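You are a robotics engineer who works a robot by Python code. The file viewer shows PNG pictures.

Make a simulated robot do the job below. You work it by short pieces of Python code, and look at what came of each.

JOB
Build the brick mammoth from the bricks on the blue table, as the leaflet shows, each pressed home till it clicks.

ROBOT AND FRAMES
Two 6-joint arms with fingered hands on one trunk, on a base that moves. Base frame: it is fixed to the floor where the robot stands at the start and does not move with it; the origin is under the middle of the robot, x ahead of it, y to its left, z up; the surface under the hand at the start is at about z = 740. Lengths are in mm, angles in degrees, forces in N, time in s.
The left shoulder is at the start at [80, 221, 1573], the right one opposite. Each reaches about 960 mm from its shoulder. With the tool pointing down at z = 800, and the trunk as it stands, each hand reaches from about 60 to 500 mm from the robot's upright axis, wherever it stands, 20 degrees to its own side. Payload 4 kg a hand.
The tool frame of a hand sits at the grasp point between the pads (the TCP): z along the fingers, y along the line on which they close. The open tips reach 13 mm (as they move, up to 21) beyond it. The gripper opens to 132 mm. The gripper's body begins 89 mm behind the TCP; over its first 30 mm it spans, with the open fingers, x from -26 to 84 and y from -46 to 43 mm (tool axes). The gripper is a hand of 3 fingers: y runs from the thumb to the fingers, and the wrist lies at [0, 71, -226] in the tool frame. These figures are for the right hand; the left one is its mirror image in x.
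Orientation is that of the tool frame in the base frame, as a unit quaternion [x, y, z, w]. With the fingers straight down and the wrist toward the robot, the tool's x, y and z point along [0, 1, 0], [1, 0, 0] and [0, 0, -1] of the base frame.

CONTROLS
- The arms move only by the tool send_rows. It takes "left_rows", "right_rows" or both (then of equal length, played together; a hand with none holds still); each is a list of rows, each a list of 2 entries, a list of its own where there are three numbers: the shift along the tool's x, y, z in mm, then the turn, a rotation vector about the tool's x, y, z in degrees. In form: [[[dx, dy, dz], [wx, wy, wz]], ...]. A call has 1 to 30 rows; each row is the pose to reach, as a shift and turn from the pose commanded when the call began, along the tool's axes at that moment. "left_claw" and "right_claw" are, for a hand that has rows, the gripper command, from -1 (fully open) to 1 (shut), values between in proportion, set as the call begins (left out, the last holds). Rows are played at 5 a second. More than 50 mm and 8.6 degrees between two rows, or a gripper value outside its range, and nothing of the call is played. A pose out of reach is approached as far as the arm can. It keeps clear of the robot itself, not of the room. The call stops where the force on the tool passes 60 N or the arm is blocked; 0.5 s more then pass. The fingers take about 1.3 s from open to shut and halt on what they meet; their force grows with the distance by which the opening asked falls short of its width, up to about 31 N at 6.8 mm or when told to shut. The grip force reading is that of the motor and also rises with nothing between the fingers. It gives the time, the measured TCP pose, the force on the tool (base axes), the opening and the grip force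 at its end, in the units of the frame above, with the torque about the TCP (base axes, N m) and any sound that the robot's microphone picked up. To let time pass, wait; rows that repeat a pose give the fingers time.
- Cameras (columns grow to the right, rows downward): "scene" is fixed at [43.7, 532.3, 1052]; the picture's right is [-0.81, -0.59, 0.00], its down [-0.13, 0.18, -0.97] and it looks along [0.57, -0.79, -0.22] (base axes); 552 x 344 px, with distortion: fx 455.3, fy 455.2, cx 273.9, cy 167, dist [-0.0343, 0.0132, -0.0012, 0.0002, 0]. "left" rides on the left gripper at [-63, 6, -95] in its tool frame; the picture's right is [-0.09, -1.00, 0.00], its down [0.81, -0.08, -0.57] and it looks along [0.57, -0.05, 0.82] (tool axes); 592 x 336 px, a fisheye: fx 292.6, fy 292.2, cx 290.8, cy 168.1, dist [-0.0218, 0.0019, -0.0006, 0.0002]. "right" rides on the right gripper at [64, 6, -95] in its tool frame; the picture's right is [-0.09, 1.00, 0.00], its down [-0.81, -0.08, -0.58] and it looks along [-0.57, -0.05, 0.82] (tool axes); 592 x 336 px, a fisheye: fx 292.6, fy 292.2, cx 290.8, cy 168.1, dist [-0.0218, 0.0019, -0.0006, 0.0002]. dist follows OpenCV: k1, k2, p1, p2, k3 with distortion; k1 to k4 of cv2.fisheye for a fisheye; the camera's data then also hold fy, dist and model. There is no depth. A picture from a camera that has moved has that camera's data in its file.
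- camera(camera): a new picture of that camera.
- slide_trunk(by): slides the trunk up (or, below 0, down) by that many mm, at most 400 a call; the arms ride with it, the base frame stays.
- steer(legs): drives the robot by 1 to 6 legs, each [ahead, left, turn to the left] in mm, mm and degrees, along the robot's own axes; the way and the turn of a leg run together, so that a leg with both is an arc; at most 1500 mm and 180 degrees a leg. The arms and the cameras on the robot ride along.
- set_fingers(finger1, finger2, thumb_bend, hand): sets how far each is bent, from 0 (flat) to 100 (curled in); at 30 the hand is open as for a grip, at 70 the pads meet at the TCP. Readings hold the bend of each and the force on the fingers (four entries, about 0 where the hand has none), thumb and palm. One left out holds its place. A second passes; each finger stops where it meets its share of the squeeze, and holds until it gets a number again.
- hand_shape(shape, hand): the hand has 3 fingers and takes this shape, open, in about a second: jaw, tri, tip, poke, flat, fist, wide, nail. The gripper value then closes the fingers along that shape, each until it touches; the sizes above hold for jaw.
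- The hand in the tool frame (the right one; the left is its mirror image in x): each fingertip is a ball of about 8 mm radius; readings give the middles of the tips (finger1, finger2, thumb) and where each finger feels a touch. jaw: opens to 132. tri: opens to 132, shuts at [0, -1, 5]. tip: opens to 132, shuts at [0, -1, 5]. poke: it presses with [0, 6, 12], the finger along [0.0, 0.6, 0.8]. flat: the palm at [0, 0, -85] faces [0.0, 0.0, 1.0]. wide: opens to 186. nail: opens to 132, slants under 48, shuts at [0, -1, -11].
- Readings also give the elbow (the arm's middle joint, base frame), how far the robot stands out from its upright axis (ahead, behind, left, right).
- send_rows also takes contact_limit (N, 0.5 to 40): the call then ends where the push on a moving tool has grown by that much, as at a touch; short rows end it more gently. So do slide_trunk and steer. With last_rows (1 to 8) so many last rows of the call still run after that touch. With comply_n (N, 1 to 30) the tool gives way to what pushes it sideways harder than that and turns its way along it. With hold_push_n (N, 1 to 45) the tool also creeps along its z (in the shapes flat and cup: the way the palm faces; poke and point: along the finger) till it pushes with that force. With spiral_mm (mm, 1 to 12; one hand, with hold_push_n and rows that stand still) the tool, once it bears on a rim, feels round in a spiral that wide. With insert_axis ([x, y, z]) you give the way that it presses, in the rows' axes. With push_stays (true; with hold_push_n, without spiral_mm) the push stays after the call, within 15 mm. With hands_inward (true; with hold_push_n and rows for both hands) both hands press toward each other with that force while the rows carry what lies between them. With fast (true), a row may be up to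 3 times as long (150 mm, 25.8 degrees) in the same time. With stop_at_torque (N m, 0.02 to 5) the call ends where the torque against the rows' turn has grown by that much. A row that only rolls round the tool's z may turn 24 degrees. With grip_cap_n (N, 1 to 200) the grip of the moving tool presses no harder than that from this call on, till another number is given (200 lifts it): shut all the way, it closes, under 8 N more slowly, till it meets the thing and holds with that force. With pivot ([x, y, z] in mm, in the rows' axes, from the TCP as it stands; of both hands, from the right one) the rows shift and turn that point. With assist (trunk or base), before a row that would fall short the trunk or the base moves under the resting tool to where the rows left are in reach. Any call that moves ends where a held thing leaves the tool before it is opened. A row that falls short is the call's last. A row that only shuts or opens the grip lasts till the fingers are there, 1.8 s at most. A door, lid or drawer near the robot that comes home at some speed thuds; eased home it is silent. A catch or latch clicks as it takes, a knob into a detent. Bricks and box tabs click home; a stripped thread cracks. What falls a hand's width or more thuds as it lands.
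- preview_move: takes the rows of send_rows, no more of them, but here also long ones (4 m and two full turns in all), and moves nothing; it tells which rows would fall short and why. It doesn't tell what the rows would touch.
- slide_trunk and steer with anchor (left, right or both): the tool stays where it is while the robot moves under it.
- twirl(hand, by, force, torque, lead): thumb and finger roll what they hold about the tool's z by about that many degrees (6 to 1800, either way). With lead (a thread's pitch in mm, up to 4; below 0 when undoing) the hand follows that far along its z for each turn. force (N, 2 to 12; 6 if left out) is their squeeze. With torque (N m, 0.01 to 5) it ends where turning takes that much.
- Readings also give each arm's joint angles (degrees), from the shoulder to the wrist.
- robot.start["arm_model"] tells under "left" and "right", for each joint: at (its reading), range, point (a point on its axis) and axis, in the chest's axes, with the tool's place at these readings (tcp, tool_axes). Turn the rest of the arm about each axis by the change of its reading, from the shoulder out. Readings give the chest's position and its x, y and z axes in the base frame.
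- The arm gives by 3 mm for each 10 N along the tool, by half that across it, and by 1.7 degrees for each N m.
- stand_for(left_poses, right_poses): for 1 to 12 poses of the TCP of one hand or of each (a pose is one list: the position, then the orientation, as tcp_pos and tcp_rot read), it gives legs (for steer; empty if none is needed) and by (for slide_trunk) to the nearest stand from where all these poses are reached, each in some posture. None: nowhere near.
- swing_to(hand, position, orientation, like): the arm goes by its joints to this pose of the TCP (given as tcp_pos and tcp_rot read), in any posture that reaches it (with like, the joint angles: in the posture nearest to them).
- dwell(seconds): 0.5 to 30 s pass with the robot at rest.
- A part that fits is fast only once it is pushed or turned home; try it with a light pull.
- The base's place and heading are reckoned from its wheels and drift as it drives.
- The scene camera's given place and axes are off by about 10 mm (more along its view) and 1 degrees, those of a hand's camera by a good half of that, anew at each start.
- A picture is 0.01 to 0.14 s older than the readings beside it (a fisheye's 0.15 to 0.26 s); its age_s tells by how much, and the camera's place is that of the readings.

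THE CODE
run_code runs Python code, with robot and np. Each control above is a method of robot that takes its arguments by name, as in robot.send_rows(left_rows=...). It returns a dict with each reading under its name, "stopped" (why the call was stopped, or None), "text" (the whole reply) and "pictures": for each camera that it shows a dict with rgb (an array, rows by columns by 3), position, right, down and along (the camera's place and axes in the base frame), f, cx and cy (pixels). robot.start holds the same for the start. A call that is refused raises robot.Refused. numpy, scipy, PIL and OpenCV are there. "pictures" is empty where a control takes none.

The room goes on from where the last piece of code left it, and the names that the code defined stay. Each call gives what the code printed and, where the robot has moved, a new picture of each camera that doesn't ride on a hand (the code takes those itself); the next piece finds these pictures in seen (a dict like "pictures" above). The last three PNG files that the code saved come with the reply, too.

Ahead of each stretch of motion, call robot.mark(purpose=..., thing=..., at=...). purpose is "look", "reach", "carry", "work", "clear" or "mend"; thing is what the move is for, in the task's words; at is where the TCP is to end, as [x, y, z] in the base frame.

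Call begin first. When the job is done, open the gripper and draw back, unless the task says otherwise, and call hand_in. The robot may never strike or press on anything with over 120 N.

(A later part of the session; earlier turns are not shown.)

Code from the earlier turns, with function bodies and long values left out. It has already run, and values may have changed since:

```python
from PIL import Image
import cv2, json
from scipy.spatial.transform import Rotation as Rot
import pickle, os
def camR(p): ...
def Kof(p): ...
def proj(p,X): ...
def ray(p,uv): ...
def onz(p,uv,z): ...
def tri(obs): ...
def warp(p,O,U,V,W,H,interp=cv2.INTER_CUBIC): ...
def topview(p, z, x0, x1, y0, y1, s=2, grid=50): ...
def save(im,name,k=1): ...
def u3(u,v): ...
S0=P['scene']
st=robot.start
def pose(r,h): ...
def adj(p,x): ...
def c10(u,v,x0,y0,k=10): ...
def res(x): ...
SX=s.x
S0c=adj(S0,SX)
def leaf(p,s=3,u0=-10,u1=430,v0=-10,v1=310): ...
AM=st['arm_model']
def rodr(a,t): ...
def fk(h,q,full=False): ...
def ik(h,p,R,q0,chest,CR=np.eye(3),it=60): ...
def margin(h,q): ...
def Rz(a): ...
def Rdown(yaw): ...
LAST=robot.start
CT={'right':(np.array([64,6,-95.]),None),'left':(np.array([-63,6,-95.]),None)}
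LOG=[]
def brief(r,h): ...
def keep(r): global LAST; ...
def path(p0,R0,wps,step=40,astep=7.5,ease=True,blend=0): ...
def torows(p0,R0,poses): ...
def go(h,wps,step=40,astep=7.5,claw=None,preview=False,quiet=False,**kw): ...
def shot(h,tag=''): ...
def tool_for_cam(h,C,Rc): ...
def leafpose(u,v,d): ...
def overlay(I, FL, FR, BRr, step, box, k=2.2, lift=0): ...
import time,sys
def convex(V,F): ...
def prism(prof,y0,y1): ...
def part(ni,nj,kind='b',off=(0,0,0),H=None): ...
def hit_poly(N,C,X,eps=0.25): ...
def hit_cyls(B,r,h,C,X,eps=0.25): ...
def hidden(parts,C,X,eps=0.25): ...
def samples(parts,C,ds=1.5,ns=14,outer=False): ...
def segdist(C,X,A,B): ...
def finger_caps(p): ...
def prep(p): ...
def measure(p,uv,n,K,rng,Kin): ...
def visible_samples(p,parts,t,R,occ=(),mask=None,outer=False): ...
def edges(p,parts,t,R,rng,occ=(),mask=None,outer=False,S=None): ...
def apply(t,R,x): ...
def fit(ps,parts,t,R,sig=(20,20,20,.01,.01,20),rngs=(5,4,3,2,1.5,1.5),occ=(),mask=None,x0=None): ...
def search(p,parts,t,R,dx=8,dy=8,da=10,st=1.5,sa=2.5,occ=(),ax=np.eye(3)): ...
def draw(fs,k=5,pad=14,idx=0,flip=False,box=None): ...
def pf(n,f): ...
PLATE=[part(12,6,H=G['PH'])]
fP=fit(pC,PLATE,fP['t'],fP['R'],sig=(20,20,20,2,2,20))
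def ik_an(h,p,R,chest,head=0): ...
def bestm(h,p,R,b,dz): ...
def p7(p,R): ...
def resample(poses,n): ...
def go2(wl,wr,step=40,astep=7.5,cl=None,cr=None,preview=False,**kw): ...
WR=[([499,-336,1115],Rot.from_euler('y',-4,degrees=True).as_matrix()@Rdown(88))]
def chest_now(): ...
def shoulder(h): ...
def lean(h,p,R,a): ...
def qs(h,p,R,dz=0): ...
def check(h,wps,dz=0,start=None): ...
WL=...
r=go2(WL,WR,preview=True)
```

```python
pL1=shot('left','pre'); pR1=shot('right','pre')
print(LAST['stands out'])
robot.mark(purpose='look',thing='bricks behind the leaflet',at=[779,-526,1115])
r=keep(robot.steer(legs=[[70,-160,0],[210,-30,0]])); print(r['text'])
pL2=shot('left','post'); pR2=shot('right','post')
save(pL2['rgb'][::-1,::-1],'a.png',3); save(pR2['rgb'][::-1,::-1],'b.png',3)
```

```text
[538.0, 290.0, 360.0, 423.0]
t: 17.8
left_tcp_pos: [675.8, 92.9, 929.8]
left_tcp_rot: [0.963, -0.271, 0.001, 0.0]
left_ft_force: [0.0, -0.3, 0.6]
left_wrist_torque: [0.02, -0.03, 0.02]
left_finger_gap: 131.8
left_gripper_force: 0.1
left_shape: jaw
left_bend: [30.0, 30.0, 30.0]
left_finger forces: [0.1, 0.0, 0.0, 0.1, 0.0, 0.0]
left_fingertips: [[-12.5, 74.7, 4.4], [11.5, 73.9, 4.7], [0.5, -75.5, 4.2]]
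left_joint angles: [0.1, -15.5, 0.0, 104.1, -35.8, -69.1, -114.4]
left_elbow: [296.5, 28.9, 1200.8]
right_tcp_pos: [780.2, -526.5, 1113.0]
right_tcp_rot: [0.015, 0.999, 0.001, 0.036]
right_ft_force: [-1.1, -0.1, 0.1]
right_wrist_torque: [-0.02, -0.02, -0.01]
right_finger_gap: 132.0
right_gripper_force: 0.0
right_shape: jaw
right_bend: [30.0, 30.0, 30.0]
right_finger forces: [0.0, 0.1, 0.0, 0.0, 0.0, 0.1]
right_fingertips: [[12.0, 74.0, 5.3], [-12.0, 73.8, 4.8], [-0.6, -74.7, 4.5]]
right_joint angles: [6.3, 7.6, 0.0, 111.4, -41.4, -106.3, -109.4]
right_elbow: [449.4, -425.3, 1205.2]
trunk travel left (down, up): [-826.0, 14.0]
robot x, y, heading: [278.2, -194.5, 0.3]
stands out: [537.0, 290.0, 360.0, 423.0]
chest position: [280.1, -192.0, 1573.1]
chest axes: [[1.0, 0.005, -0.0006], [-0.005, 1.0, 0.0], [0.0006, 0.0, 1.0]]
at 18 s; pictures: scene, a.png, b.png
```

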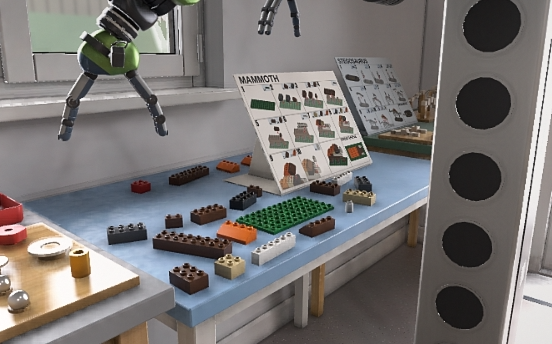

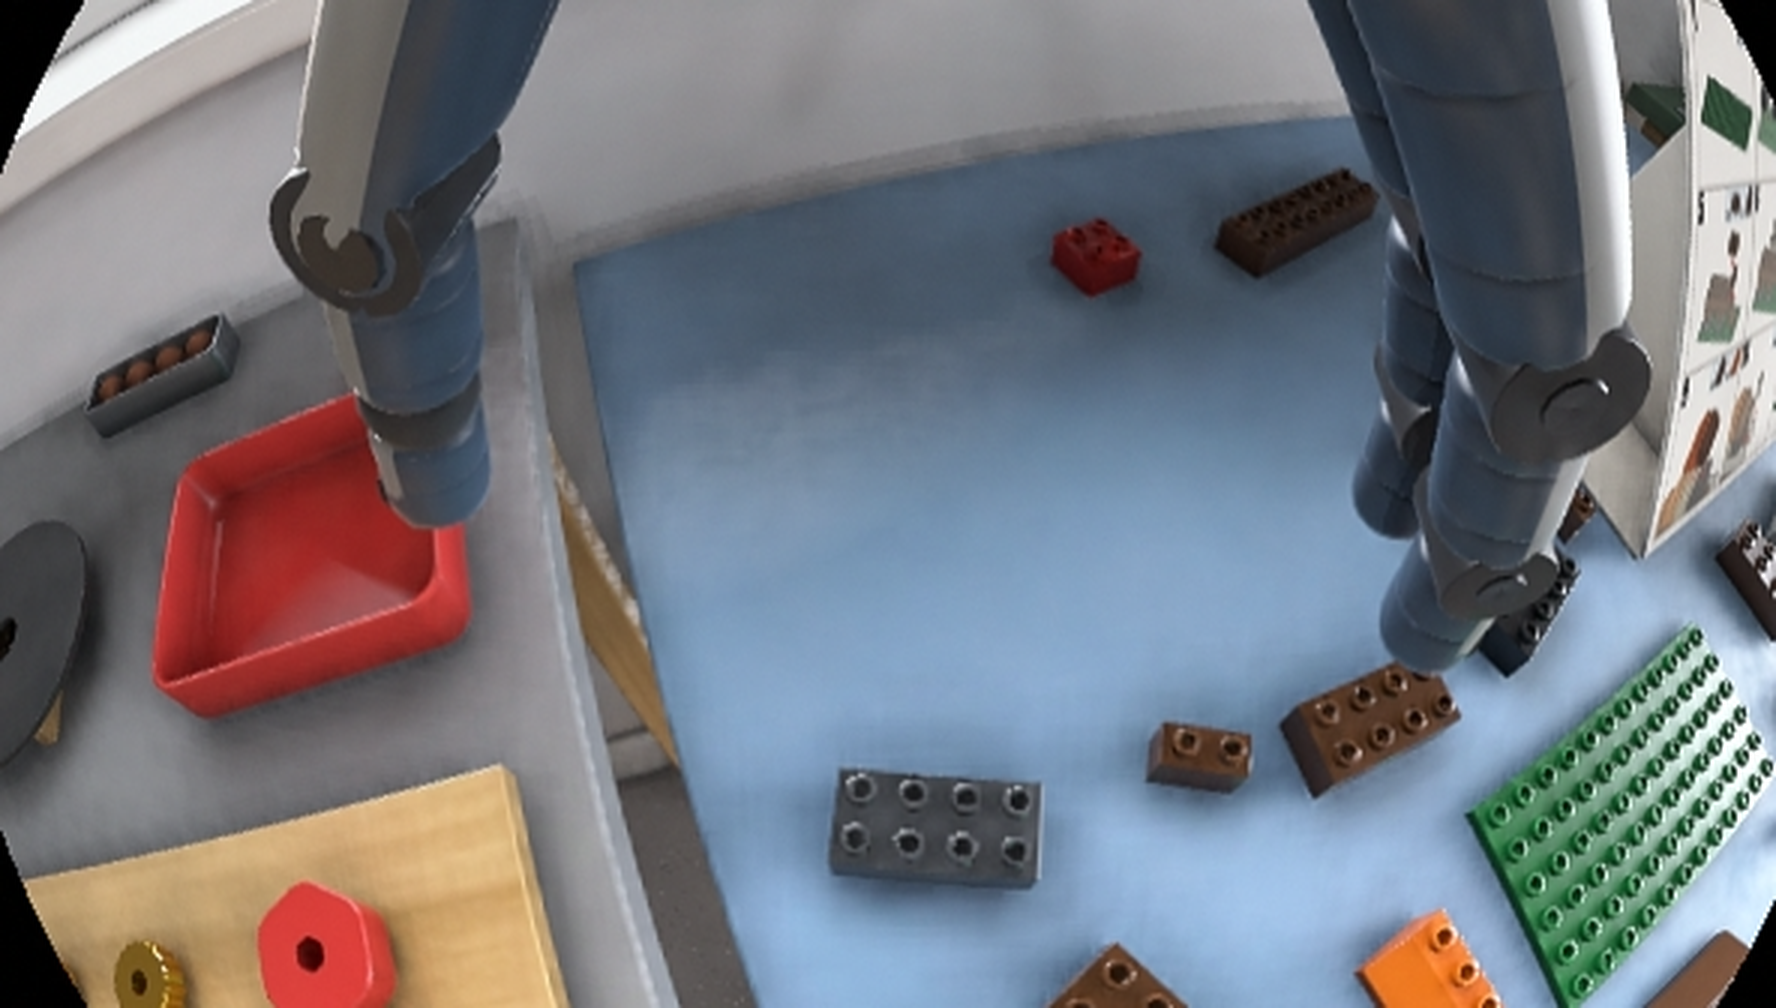

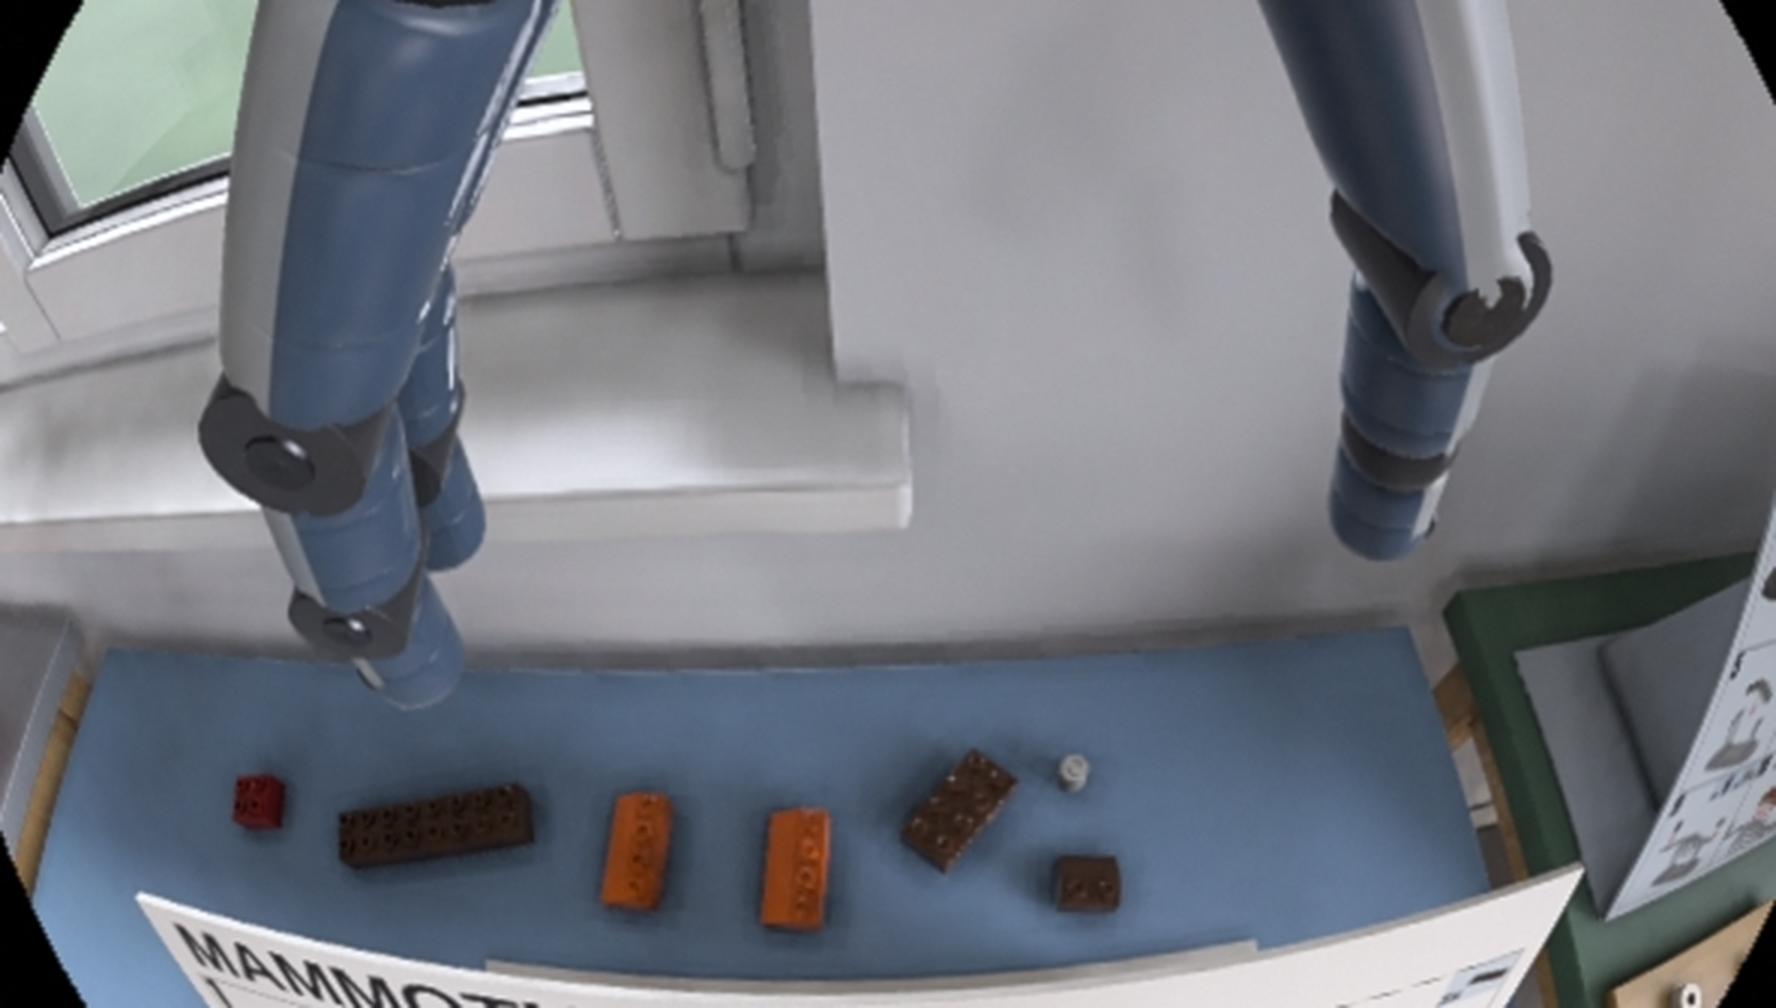

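```python
def uf(u,v): return np.array([591,335])-u3(u,v)
def locate(p,n,a,b,k,x,y,yw,z=738.,d=9,da=12,show=True):
    pt=[part(a,b,k)]
    t,R=search(p,pt,np.array([x,y,z]),Rz(yw),d,d,0 if k=='r' else da,1,3)
    f=fit(p,pt,t,R,sig=(20,20,1.0,.01,.01,20 if k!='r' else .01),rngs=(3,2,1.5,1.5))
    if show: pf(n,f)
    return f
fs=[]
for n,a,b,k,uv,yw in [('K_br28',8,2,'b',(435,825),-81),('M_or',2,4,'s-',(637,850),-103),('N_or',2,4,'s-',(796,868),-100),('O_br24',2,4,'b',(960,808),52),('P_rd',1,1,'r',(1073,772),0),('sl22',2,2,'s+',(1087,883),-8)]:
    c=onz(pR2,uf(*uv),748); fs.append(locate(pR2,n,a,b,k,c[0],c[1],yw))
save(draw(fs,6,flip=True),'a.png')
print('leaflet top',onz(pR2,[uf(137,893),uf(1580,865)],1004))
print('table back',onz(pR2,[uf(105,650),uf(800,670),uf(1410,627)],739))
print('stand base',onz(pR2,[uf(487,962),uf(1255,941)],742))
for z in [900,925,950,975]: print('sill',z,onz(pR2,[uf(908,485),uf(500,500),uf(905,385),uf(835,380)],z).round().tolist())
S2=shot('scene'); save(S2['rgb'][60:130,0:260],'b.png',6)
fs=[]
for n,a,b,k,x,y,yw in [('J_grey',2,4,'b',678,90,-31),('L_br12',1,2,'b',*onz(pL2,uf(1200,755),748)[:2],-33),('A_br24',2,4,'b',629,-69,-9),('K_br28',8,2,'b',872,-253,-81)]:
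    fs.append(locate(pL2,n,a,b,k,x,y,yw,740,12))
t,R=search(pL2,PLATE,fP['t']+[0,0,3],fP['R'],8,8,2,1,1); f=fit(pL2,PLATE,t,R,sig=(20,20,20,2,2,20)); pf('plate',f); fs.append(f)
save(draw(fs,4,flip=True),'c.png')
```

```text
K_br28: t=[ 869.59 -254.91  737.98] yaw=-80.78 dx=[-0.41 -0.68 -0.02 -0.    0.    0.22] sd=[0.36 0.59 0.89 0.01 0.01 0.27] med=0.23 inl=0.48 n=578
M_or: t=[ 855.58 -383.53  738.06] yaw=-99.00 dx=[ 0.21  0.75  0.06  0.   -0.    1.  ] sd=[0.48 0.37 0.97 0.01 0.01 0.75] med=0.27 inl=0.45 n=317
N_or: t=[ 839.63 -472.44  738.  ] yaw=-99.26 dx=[ 0.13  0.09  0.   -0.   -0.    0.74] sd=[0.46 0.23 0.97 0.01 0.01 0.62] med=0.29 inl=0.47 n=317
O_br24: t=[ 862.55 -563.35  737.64] yaw=43.73 dx=[ 0.94  0.14 -0.36  0.   -0.    0.73] sd=[0.45 0.3  0.97 0.01 0.01 0.72] med=0.42 inl=0.31 n=337
P_rd: t=[ 873.64 -629.45  737.99] yaw=-0.00 dx=[-0.3   0.69 -0.01 -0.    0.   -0.  ] sd=[0.61 0.48 1.   0.01 0.01 0.01] med=0.12 inl=0.63 n=84
sl22: t=[ 811.62 -625.25  738.01] yaw=-11.44 dx=[ 0.96  0.2   0.01  0.   -0.   -3.44] sd=[0.37 0.43 0.99 0.01 0.01 1.76] med=0.16 inl=0.40 n=205
leaflet top [[ 751.84 -290.75 1004.  ]
 [ 717.65 -707.55 1004.  ]]
table back [[1013.59  134.    739.  ]
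 [ 965.66 -483.61  739.  ]
 [ 931.31 -893.96  739.  ]]
stand base [[ 790.55 -294.3   742.  ]
 [ 756.72 -711.2   742.  ]]
sill 900 [[966.0, -550.0, 900.0], [983.0, -351.0, 900.0], [1032.0, -557.0, 900.0], [1041.0, -522.0, 900.0]]
sill 925 [[945.0, -547.0, 925.0], [961.0, -365.0, 925.0], [1006.0, -553.0, 925.0], [1014.0, -521.0, 925.0]]
sill 950 [[924.0, -544.0, 950.0], [938.0, -379.0, 950.0], [979.0, -550.0, 950.0], [987.0, -521.0, 950.0]]
sill 975 [[903.0, -542.0, 975.0], [916.0, -392.0, 975.0], [953.0, -547.0, 975.0], [959.0, -521.0, 975.0]]
J_grey: t=[673.51  79.87 739.83] yaw=-31.50 dx=[-0.49 -0.13 -0.17  0.    0.   -0.5 ] sd=[0.19 0.16 0.73 0.01 0.01 0.39] med=0.24 inl=0.61 n=304
L_br12: t=[653.21 -10.21 739.73] yaw=-38.89 dx=[ 0.23 -0.1  -0.27  0.    0.    0.11] sd=[0.21 0.49 0.94 0.01 0.01 1.13] med=0.20 inl=0.67 n=157
A_br24: t=[628.73 -78.24 739.88] yaw=-8.97 dx=[-0.27  0.76 -0.12 -0.   -0.    0.03] sd=[0.17 0.62 0.93 0.01 0.01 0.4 ] med=0.20 inl=0.57 n=216
K_br28: t=[ 871.83 -265.34  739.85] yaw=-81.56 dx=[-0.17 -0.34 -0.15 -0.    0.   -0.56] sd=[1.3  1.25 0.96 0.01 0.01 1.26] med=0.25 inl=0.55 n=204
plate: t=[ 510.76 -208.17  718.58] yaw=-95.18 dx=[-10.15 -25.36 -21.48  -3.93  -0.69   0.83] sd=[0.32 0.95 0.89 0.24 0.35 0.15] med=0.44 inl=0.35 n=1550
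at 18 s; pictures: a.png, b.png, c.png
```

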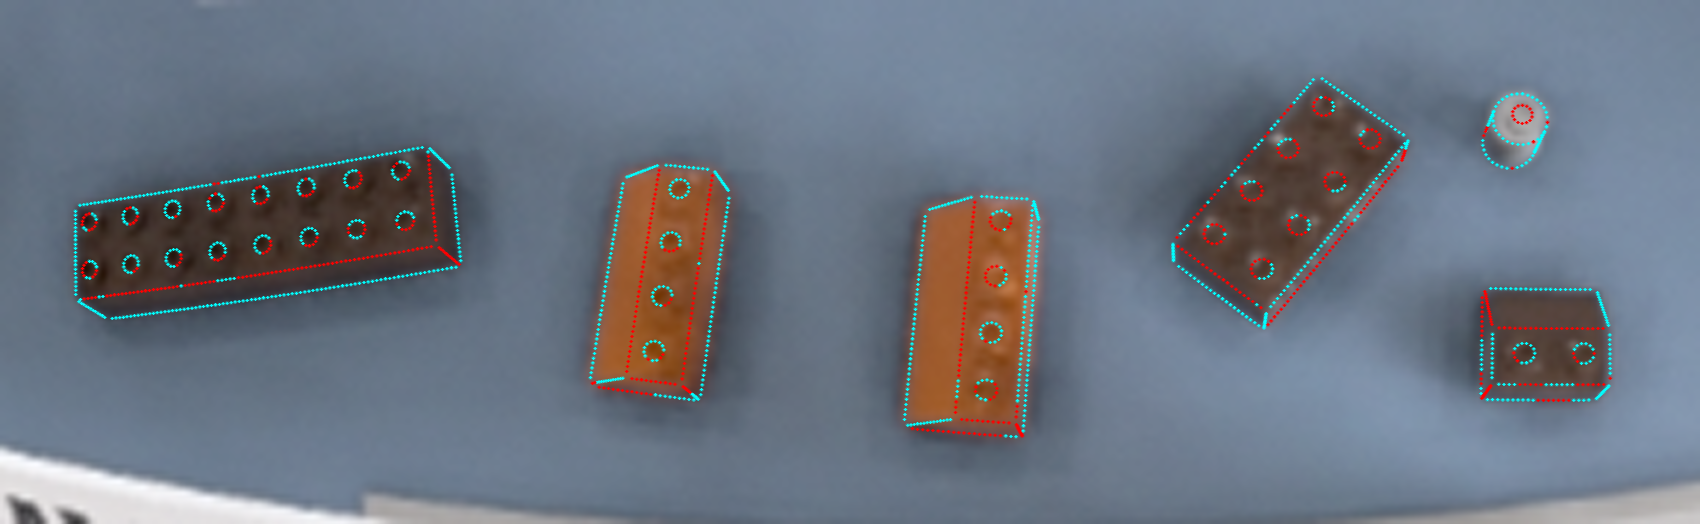

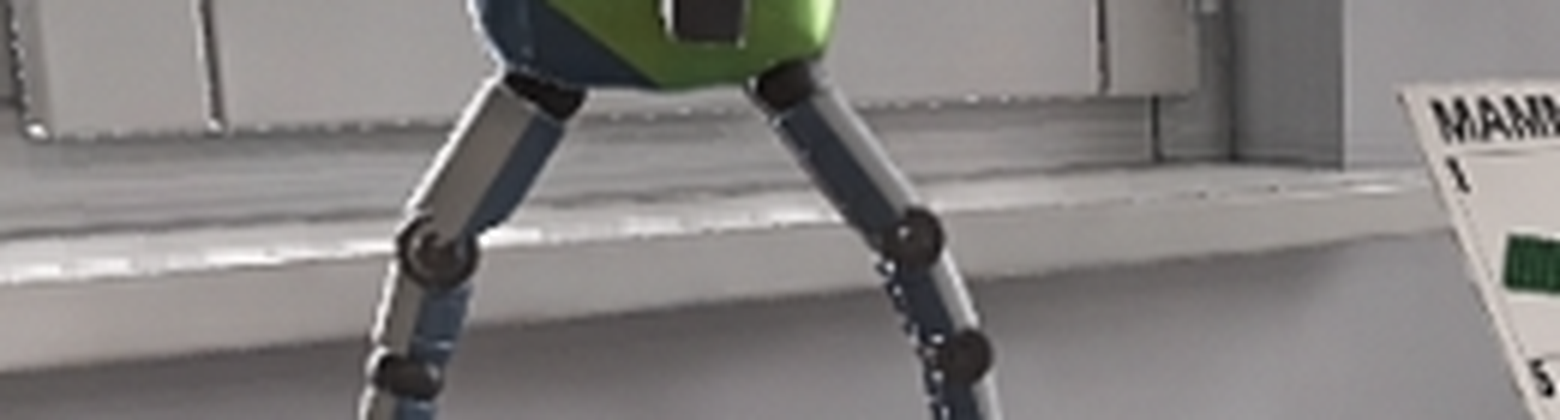

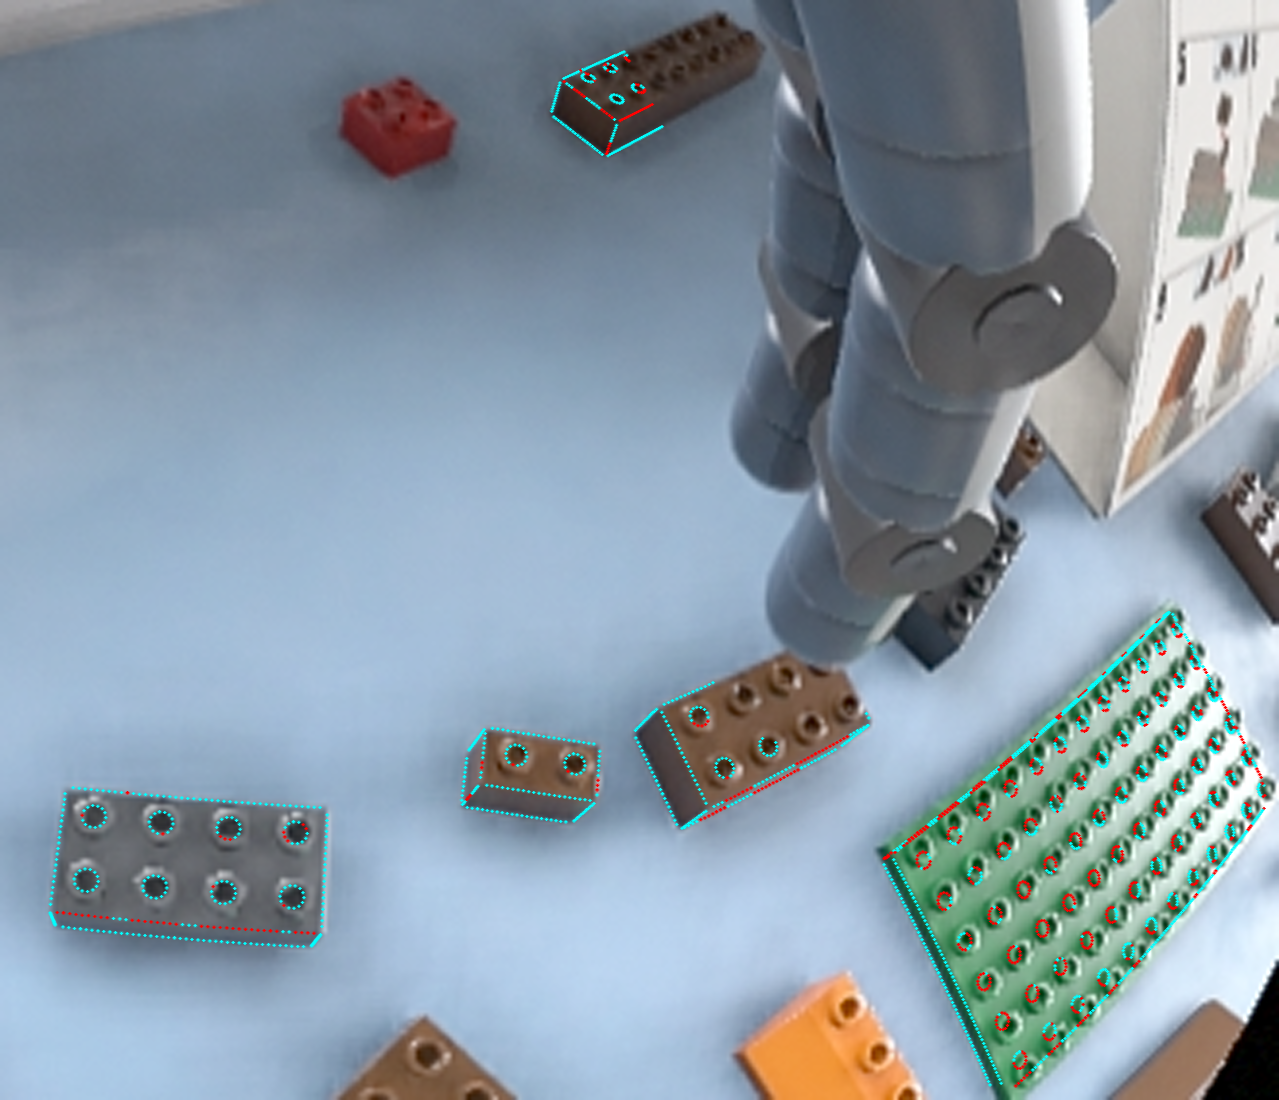

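```python
print(sorted(os.listdir('.')))
o=tri([(pR2,uf(835,380)),(adj(S2,SX),c10(1342,170,0,60,6))]); print('window corner',o)
def armpts(h,r):
    q=np.array(r[h+'_joint angles']); p,R,pts,axs=fk(h,q,True); c=np.array(r['chest position']); CR=np.array(r['chest axes']).T
    return pts@CR.T+c,axs@CR.T
im=cv2.resize(S0['rgb'][0:150,100:400],None,fx=5.5,fy=5.5,interpolation=cv2.INTER_CUBIC)
for h in ['left','right']:
    p,R=pose(st,h); D=np.linalg.norm(p-S0c['position'])
    for X,rad in [(p+R@[0,71,-226],50),(p+R@[0,26,-172],45),(p+R@[0,0,-120],45),(p+R@CT[h][0],20)]:
        u=(proj(S0c,X)-[100,0]+.5)*5.5; d=(X-S0c['position'])@S0c['along']
        cv2.circle(im,(int(u[0]),int(u[1])),int(rad/d*455*5.5),(255,0,0),1); cv2.circle(im,(int(u[0]),int(u[1])),3,(255,255,0),-1)
save(im,'a.png')
```

```text
['.link', '.mark', '.new', '.shown', 'a.png', 'b.png', 'c.png', 'left0.png', 'now.json', 'pics', 'printed.txt', 'right0.png', 'scene0.png', 'top_scene.png', 'vis.py']
window corner (array([ 987.57, -520.67,  950.04]), [np.float64(0.6348952384932999), np.float64(0.27308347601471694)])
at 18 s; pictures: a.png
```

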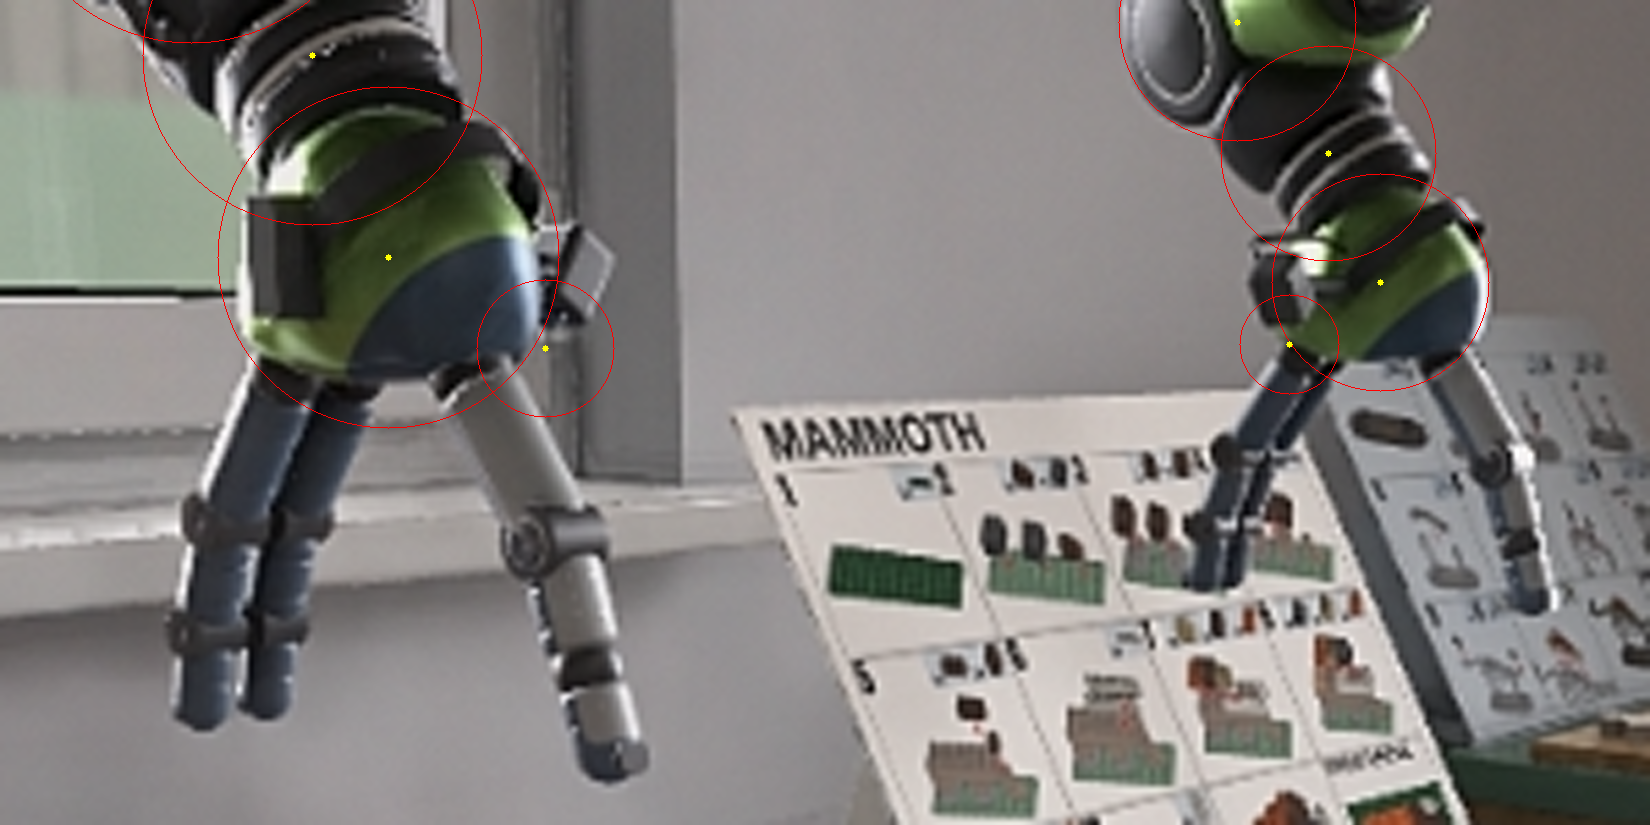

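```python
print(sorted(os.listdir('pics')))
```

```text
['000_left.json', '000_left.png', '000_right.json', '000_right.png', '000_scene.json', '000_scene.png', '001_scene.json', '001_scene.png', '002_scene.json', '002_scene.png', '003_left.json', '003_left.png', '004_right.json', '004_right.png', '006_scene.json', '006_scene.png', '008_right.json', '008_right.png', '009_scene.json', '009_scene.png', '010_right.json', '010_right.png', '012_right.json', '012_right.png', '013_scene.json', '013_scene.png', '015_scene.json', '015_scene.png', '017_right.json', '017_right.png', '018_scene.json', '018_scene.png', '046_scene.json', '046_scene.png', '048_scene.json', '048_scene.png', '050_scene.json', '050_scene.png', '053_scene.json', '053_scene.png', '054_left.json', '054_left.png', '055_right.json', '055_right.png', '057_left.json', '057_left.png', '058_right.json', '058_right.png', '059_scene.json', '059_scene.png', '060_scene.json', '060_scene.png']
at 18 s; pictures: none, as the robot has not moved
```

```python
def spheres(h,p,R,pts,axs,gap=70):
    S=[]; sx=1 if h=='right' else -1
    T=lambda v:p+R@np.array(v,float)
    for sg,xs in ((1,(12,-12)),(-1,(0,))):
        for x in xs:
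            S+=[(T([x,sg*(gap/2+8),5]),9),(T([x,sg*(gap/2+11),-18]),12),(T([x,sg*(gap/4+28),-48]),13),(T([x,sg*(gap/8+26),-72]),12)]
    S+=[(T([0,0,-118]),45),(T([sx*66,6,-112]),22),(T([0,26,-172]),36)]
    w=pts[4]; el=pts[2]; a6=axs[4]; u=(el-w)/np.linalg.norm(el-w)
    S+=[(w+a6*22,42),(w-a6*22,42)]
    for d in range(40,335,25): S.append((w+u*d,44 if d<200 else 52))
    sh=pts[1]
    for s in (0.15,0.3,0.5): S.append((el+(sh-el)*s,60))
    return S
def ovl(file,r,h,box,k):
    I=np.array(Image.open(file))[...,:3]; x0,y0,x1,y1=box
    im=cv2.resize(I[y0:y1,x0:x1],None,fx=k,fy=k,interpolation=cv2.INTER_CUBIC)
    p,R=pose(r,h); pts,axs=armpts(h,r)
    for X,rad in spheres(h,p,R,pts,axs,132):
        u=(proj(S0c,X)-[x0,y0]+.5)*k; d=(X-S0c['position'])@S0c['along']
        cv2.circle(im,(int(u[0]),int(u[1])),int(rad/d*455*k),(255,0,0),1)
    return im
save(ovl('pics/013_scene.png',LOG[1],'right',(270,0,500,150),7),'a.png')
save(ovl('pics/018_scene.png',LOG[2],'right',(240,0,470,160),7),'b.png')
save(ovl('pics/009_scene.png',LOG[0],'right',(300,0,500,140),7),'c.png')
```

```text
at 18 s; pictures: a.png, b.png, c.png
```

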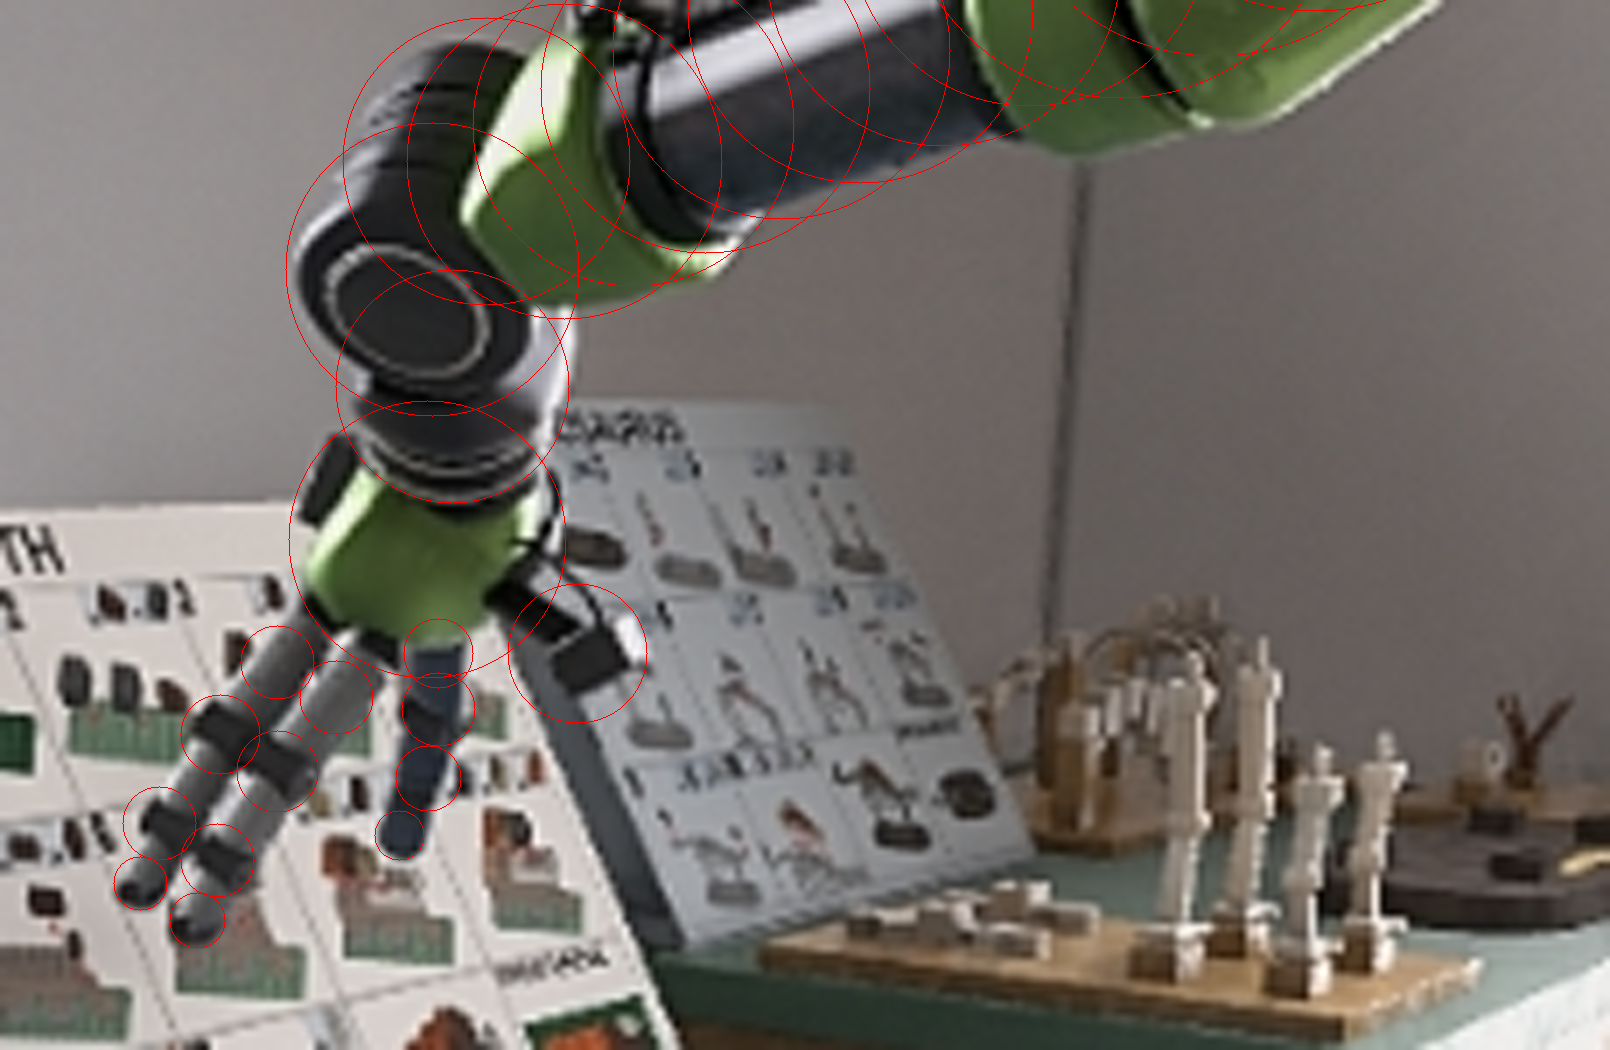

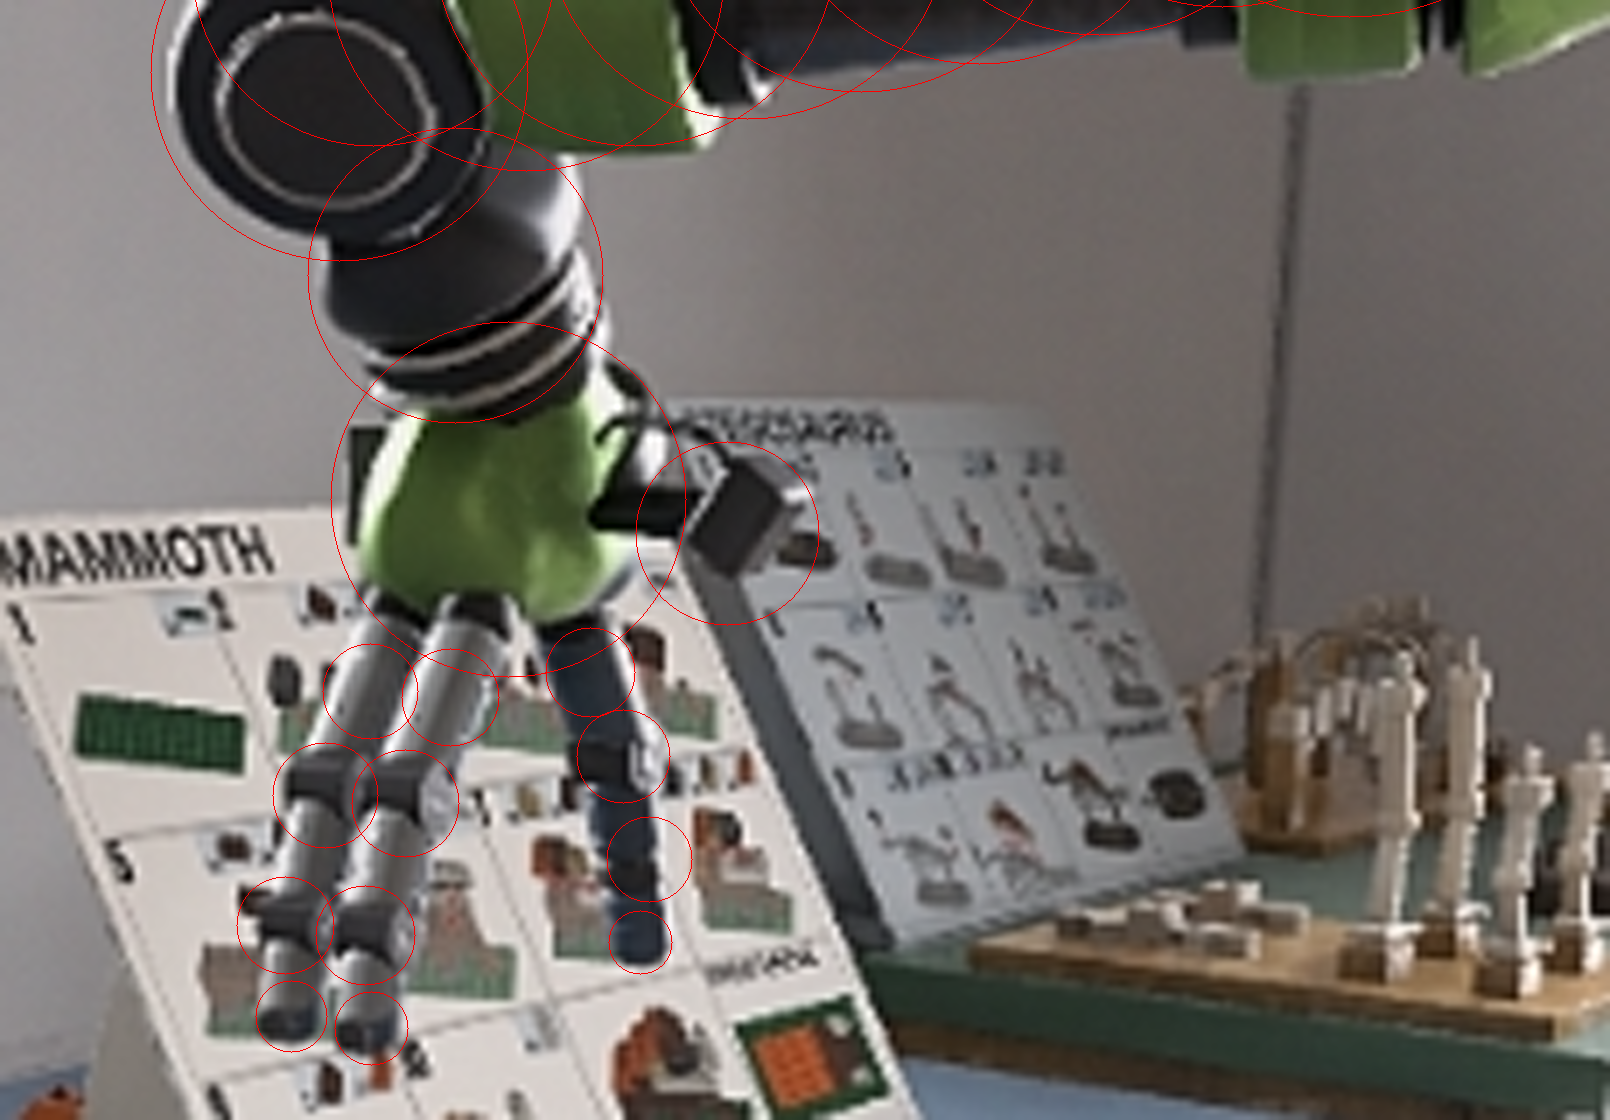

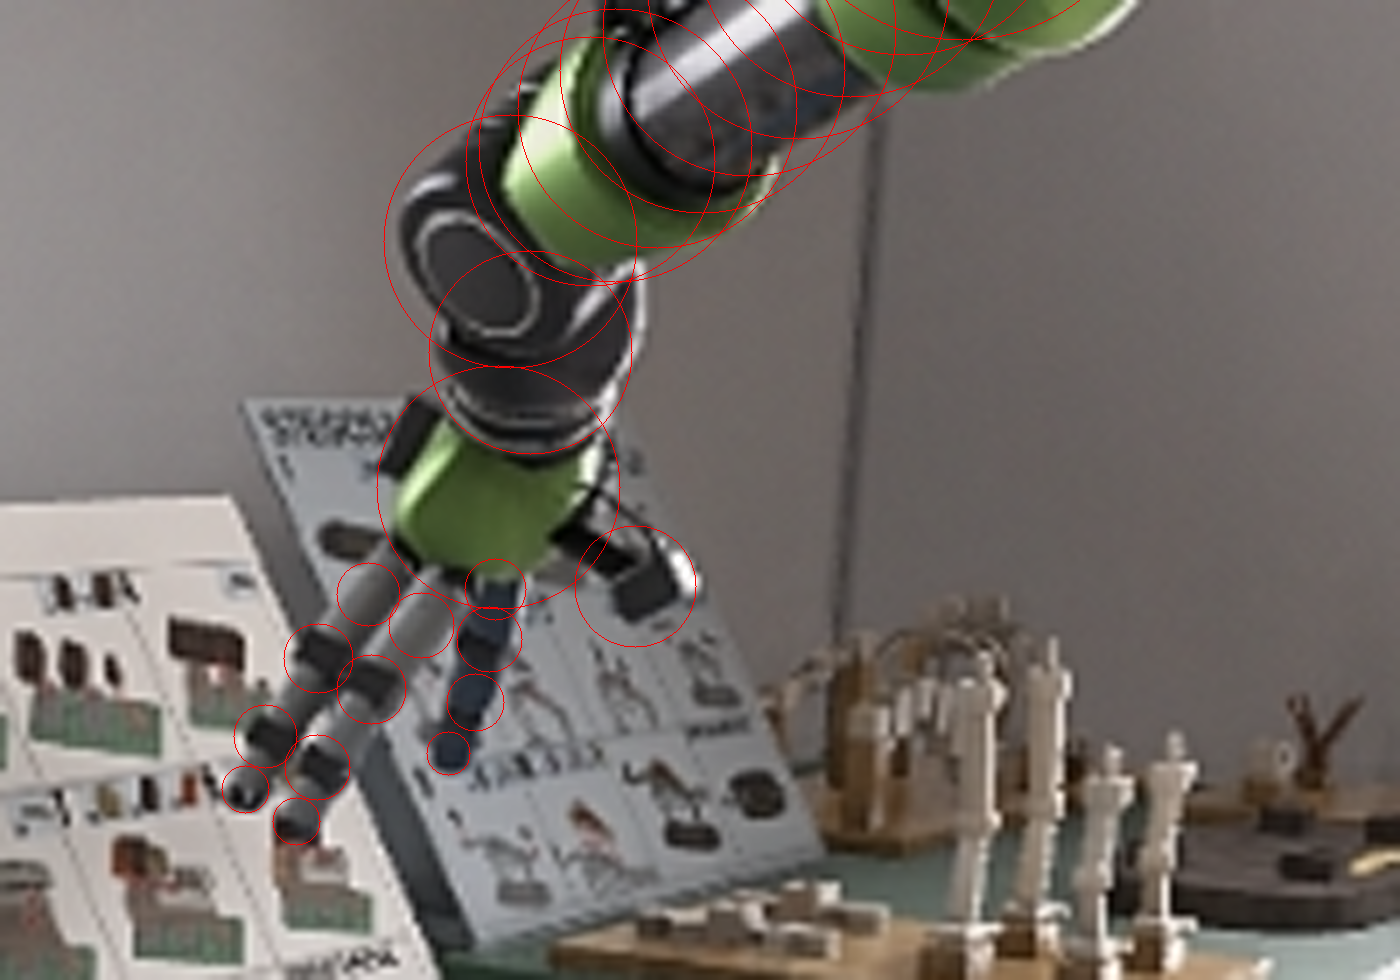

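```python
def spheres(h,p,R,pts,axs,gap=70):
    S=[]; sx=1 if h=='right' else -1
    T=lambda v:p+R@np.array(v,float)
    for sg,xs in ((1,(12,-12)),(-1,(0,))):
        for x in xs:
            S+=[(T([x,sg*(gap/2+8),5]),8.5),(T([x,sg*(gap/2+11),-18]),12),(T([x,sg*(gap/4+28),-48]),13),(T([x,sg*(gap/8+26),-72]),12)]
    S+=[(T([0,0,-118]),44),(T([sx*66,6,-112]),22),(T([0,26,-172]),37)]
    w=pts[4]; el=pts[2]; a6=axs[4]; u=(el-w)/np.linalg.norm(el-w)
    S+=[(w+a6*24,41),(w-a6*24,41),(w,38)]
    for d in range(35,335,20): S.append((w+u*d,49 if d<80 else (43 if d<170 else 62)))
    sh=pts[1]
    for s in (0.15,0.3,0.5): S.append((el+(sh-el)*s,62))
    return np.array([s[0] for s in S]),np.array([s[1] for s in S])
def dbox(X,c,Rb,hf):
    d=np.abs((X-c)@Rb)-hf; return np.linalg.norm(np.maximum(d,0),axis=1)+np.minimum(d.max(1),0)
RT=Rz(-4.75); OFF=np.zeros(3)
def obstacles():
    ea=RT[:,0]; eb=RT[:,1]; ez=np.array([0,0,1.]); top=np.array([735,-499.,1004])+OFF; up=0.5*ea+0.866*ez; nn=np.cross(eb,up)
    return {'leaflet':(top-151*up,np.array([nn,eb,up]).T,np.array([3,211,151.])),
     'prop':(top-40*ea-165*ez,RT,np.array([70,130,100.])),
     'sill':(np.array([924,-544,930.])+OFF+150*ea+700*eb,RT,np.array([150,705,21.])),
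     'wall':(np.array([985,-521,1000.])+OFF+200*ea-700*eb,RT,np.array([200,700,1000.])),
     'wall2':(np.array([985,-521,450.])+OFF+200*ea+700*eb,RT,np.array([200,700,500.])),
     'window':(np.array([1075,-521,1500.])+OFF+200*ea+700*eb,RT,np.array([200,700,600.])),
     'steg':(np.array([660,-1130,900.]),RT,np.array([110,230,140.])),
     'greytab':(np.array([430,203,400.])+OFF+300*ea+400*eb,RT,np.array([300,402,382.]))}
OBS=obstacles()
def clear_q(h,q,chest,head=0,gap=70,p=None,R=None):
    a,Ra,pts,axs=fk(h,q,True); CR=Rz(head); pts=pts@CR.T+chest; axs=axs@CR.T
    X,r=spheres(h,CR@a+chest if p is None else p,CR@Ra if R is None else R,pts,axs,gap)
    d={k:(dbox(X,*v)-r).min() for k,v in OBS.items()}; k=min(d,key=d.get); return d[k],k
def grasp_R(yaw,beta=0,alpha=0): return Rdown(yaw)@Rot.from_euler('y',beta,degrees=True).as_matrix()@Rot.from_euler('x',alpha,degrees=True).as_matrix()
def best_for(h,tip,yaws,betas,stands,gap,alphas=(0,),dzs=range(10,-301,-20)):
    out=[]
    for b in stands:
        best=(-999,)
        for yw in yaws:
          for be in betas:
            for al in alphas:
              R=grasp_R(yw,be,al); p=np.array(tip,float)-5*R[:,2]; n=0
              for dz in dzs:
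                ch=np.array([b[0]+2,b[1]+2,1573.+dz]); s=[q for q in ik_an(h,p,R,ch,b[2]) if q[5]<0]
                if not s or s[0][3]<14: continue
                n+=1
                if margin(h,s[0])>=3:
                    d,k=clear_q(h,s[0],ch,b[2],gap)
                    if d>best[0]: best=(round(d),k,yw,be,al,dz,int(margin(h,s[0])))
                if n>=2: break
        out.append((b,best))
    return out
stands=[(278,-194,0),(340,-194,0),(400,-194,0),(400,-300,0),(400,-420,0)]
t0=time.time()
for n,tip,yaws,gap in [('sl22',(812,-625,751),(78.6,-101.4),50),('O long',(862,-563,751),(133.7,-46.3),80),('N_or',(840,-472,751),(-9,171),80),('M_or',(856,-383,751),(-9,171),80),('rd',(874,-629,751),(-130,-110,-90,-70,-50,50,70,90,110,130),35),('K long',(870,-255,751),(-81,99),145)]:
    for h in ['right','left']:
        print(n,h,[x[1] for x in best_for(h,tip,yaws,(0,),stands,gap)])
print(time.time()-t0)
```

```text
sl22 right [(-19, 'leaflet', -101.4, 0, 0, -110, 27), (-16, 'leaflet', -101.4, 0, 0, -70, 32), (-7, 'leaflet', -101.4, 0, 0, -30, 33), (-5, 'leaflet', -101.4, 0, 0, 10, 34), (-13, 'leaflet', -101.4, 0, 0, 10, 46)]
sl22 left [(-999,), (-999,), (-999,), (-5, 'leaflet', 78.6, 0, 0, -190, 22), (2, 'leaflet', 78.6, 0, 0, -90, 30)]
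O long right [(4, 'leaflet', -46.3, 0, 0, -190, 9), (15, 'wall', -46.3, 0, 0, -110, 18), (15, 'wall', -46.3, 0, 0, -90, 10), (18, 'sill', -46.3, 0, 0, -50, 20), (18, 'sill', -46.3, 0, 0, -30, 29)]
O long left [(-999,), (-999,), (-26, 'leaflet', 133.7, 0, 0, -270, 10), (-7, 'leaflet', 133.7, 0, 0, -130, 6), (-999,)]
N_or right [(-5, 'sill', -9, 0, 0, -150, 8), (-5, 'sill', -9, 0, 0, -110, 5), (-6, 'sill', -9, 0, 0, -50, 14), (-8, 'sill', -9, 0, 0, -30, 21), (-13, 'sill', -9, 0, 0, -50, 21)]
N_or left [(-50, 'leaflet', 171, 0, 0, -270, 18), (-49, 'leaflet', 171, 0, 0, -210, 24), (-46, 'leaflet', 171, 0, 0, -170, 29), (-18, 'sill', -9, 0, 0, -190, 12), (-14, 'sill', -9, 0, 0, -110, 13)]
M_or right [(-12, 'sill', -9, 0, 0, -170, 5), (-11, 'sill', -9, 0, 0, -90, 16), (-11, 'sill', -9, 0, 0, -30, 17), (-15, 'sill', -9, 0, 0, -50, 22), (-19, 'sill', -9, 0, 0, -90, 22)]
M_or left [(-47, 'leaflet', 171, 0, 0, -190, 26), (-40, 'leaflet', 171, 0, 0, -130, 24), (-19, 'sill', -9, 0, 0, -230, 8), (-16, 'sill', -9, 0, 0, -130, 16), (-13, 'sill', -9, 0, 0, -70, 19)]
rd right [(2, 'leaflet', 90, 0, 0, -130, 29), (17, 'leaflet', 110, 0, 0, -50, 30), (23, 'leaflet', 110, 0, 0, -10, 32), (26, 'leaflet', 110, 0, 0, 10, 30), (28, 'leaflet', 110, 0, 0, 10, 28)]
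rd left [(-999,), (-999,), (-999,), (-18, 'leaflet', 90, 0, 0, -250, 28), (9, 'leaflet', 110, 0, 0, -110, 29)]
K long right [(20, 'leaflet', -81, 0, 0, -110, 19), (21, 'sill', -81, 0, 0, -50, 19), (41, 'sill', 99, 0, 0, -30, 23), (21, 'sill', -81, 0, 0, -30, 19), (18, 'sill', -81, 0, 0, -90, 23)]
K long left [(22, 'sill', 99, 0, 0, -130, 22), (22, 'sill', 99, 0, 0, -70, 22), (22, 'sill', 99, 0, 0, -30, 27), (22, 'sill', 99, 0, 0, -10, 34), (24, 'sill', -81, 0, 0, -30, 35)]
1.6100208759307861
at 18 s; pictures: none, as the robot has not moved
```

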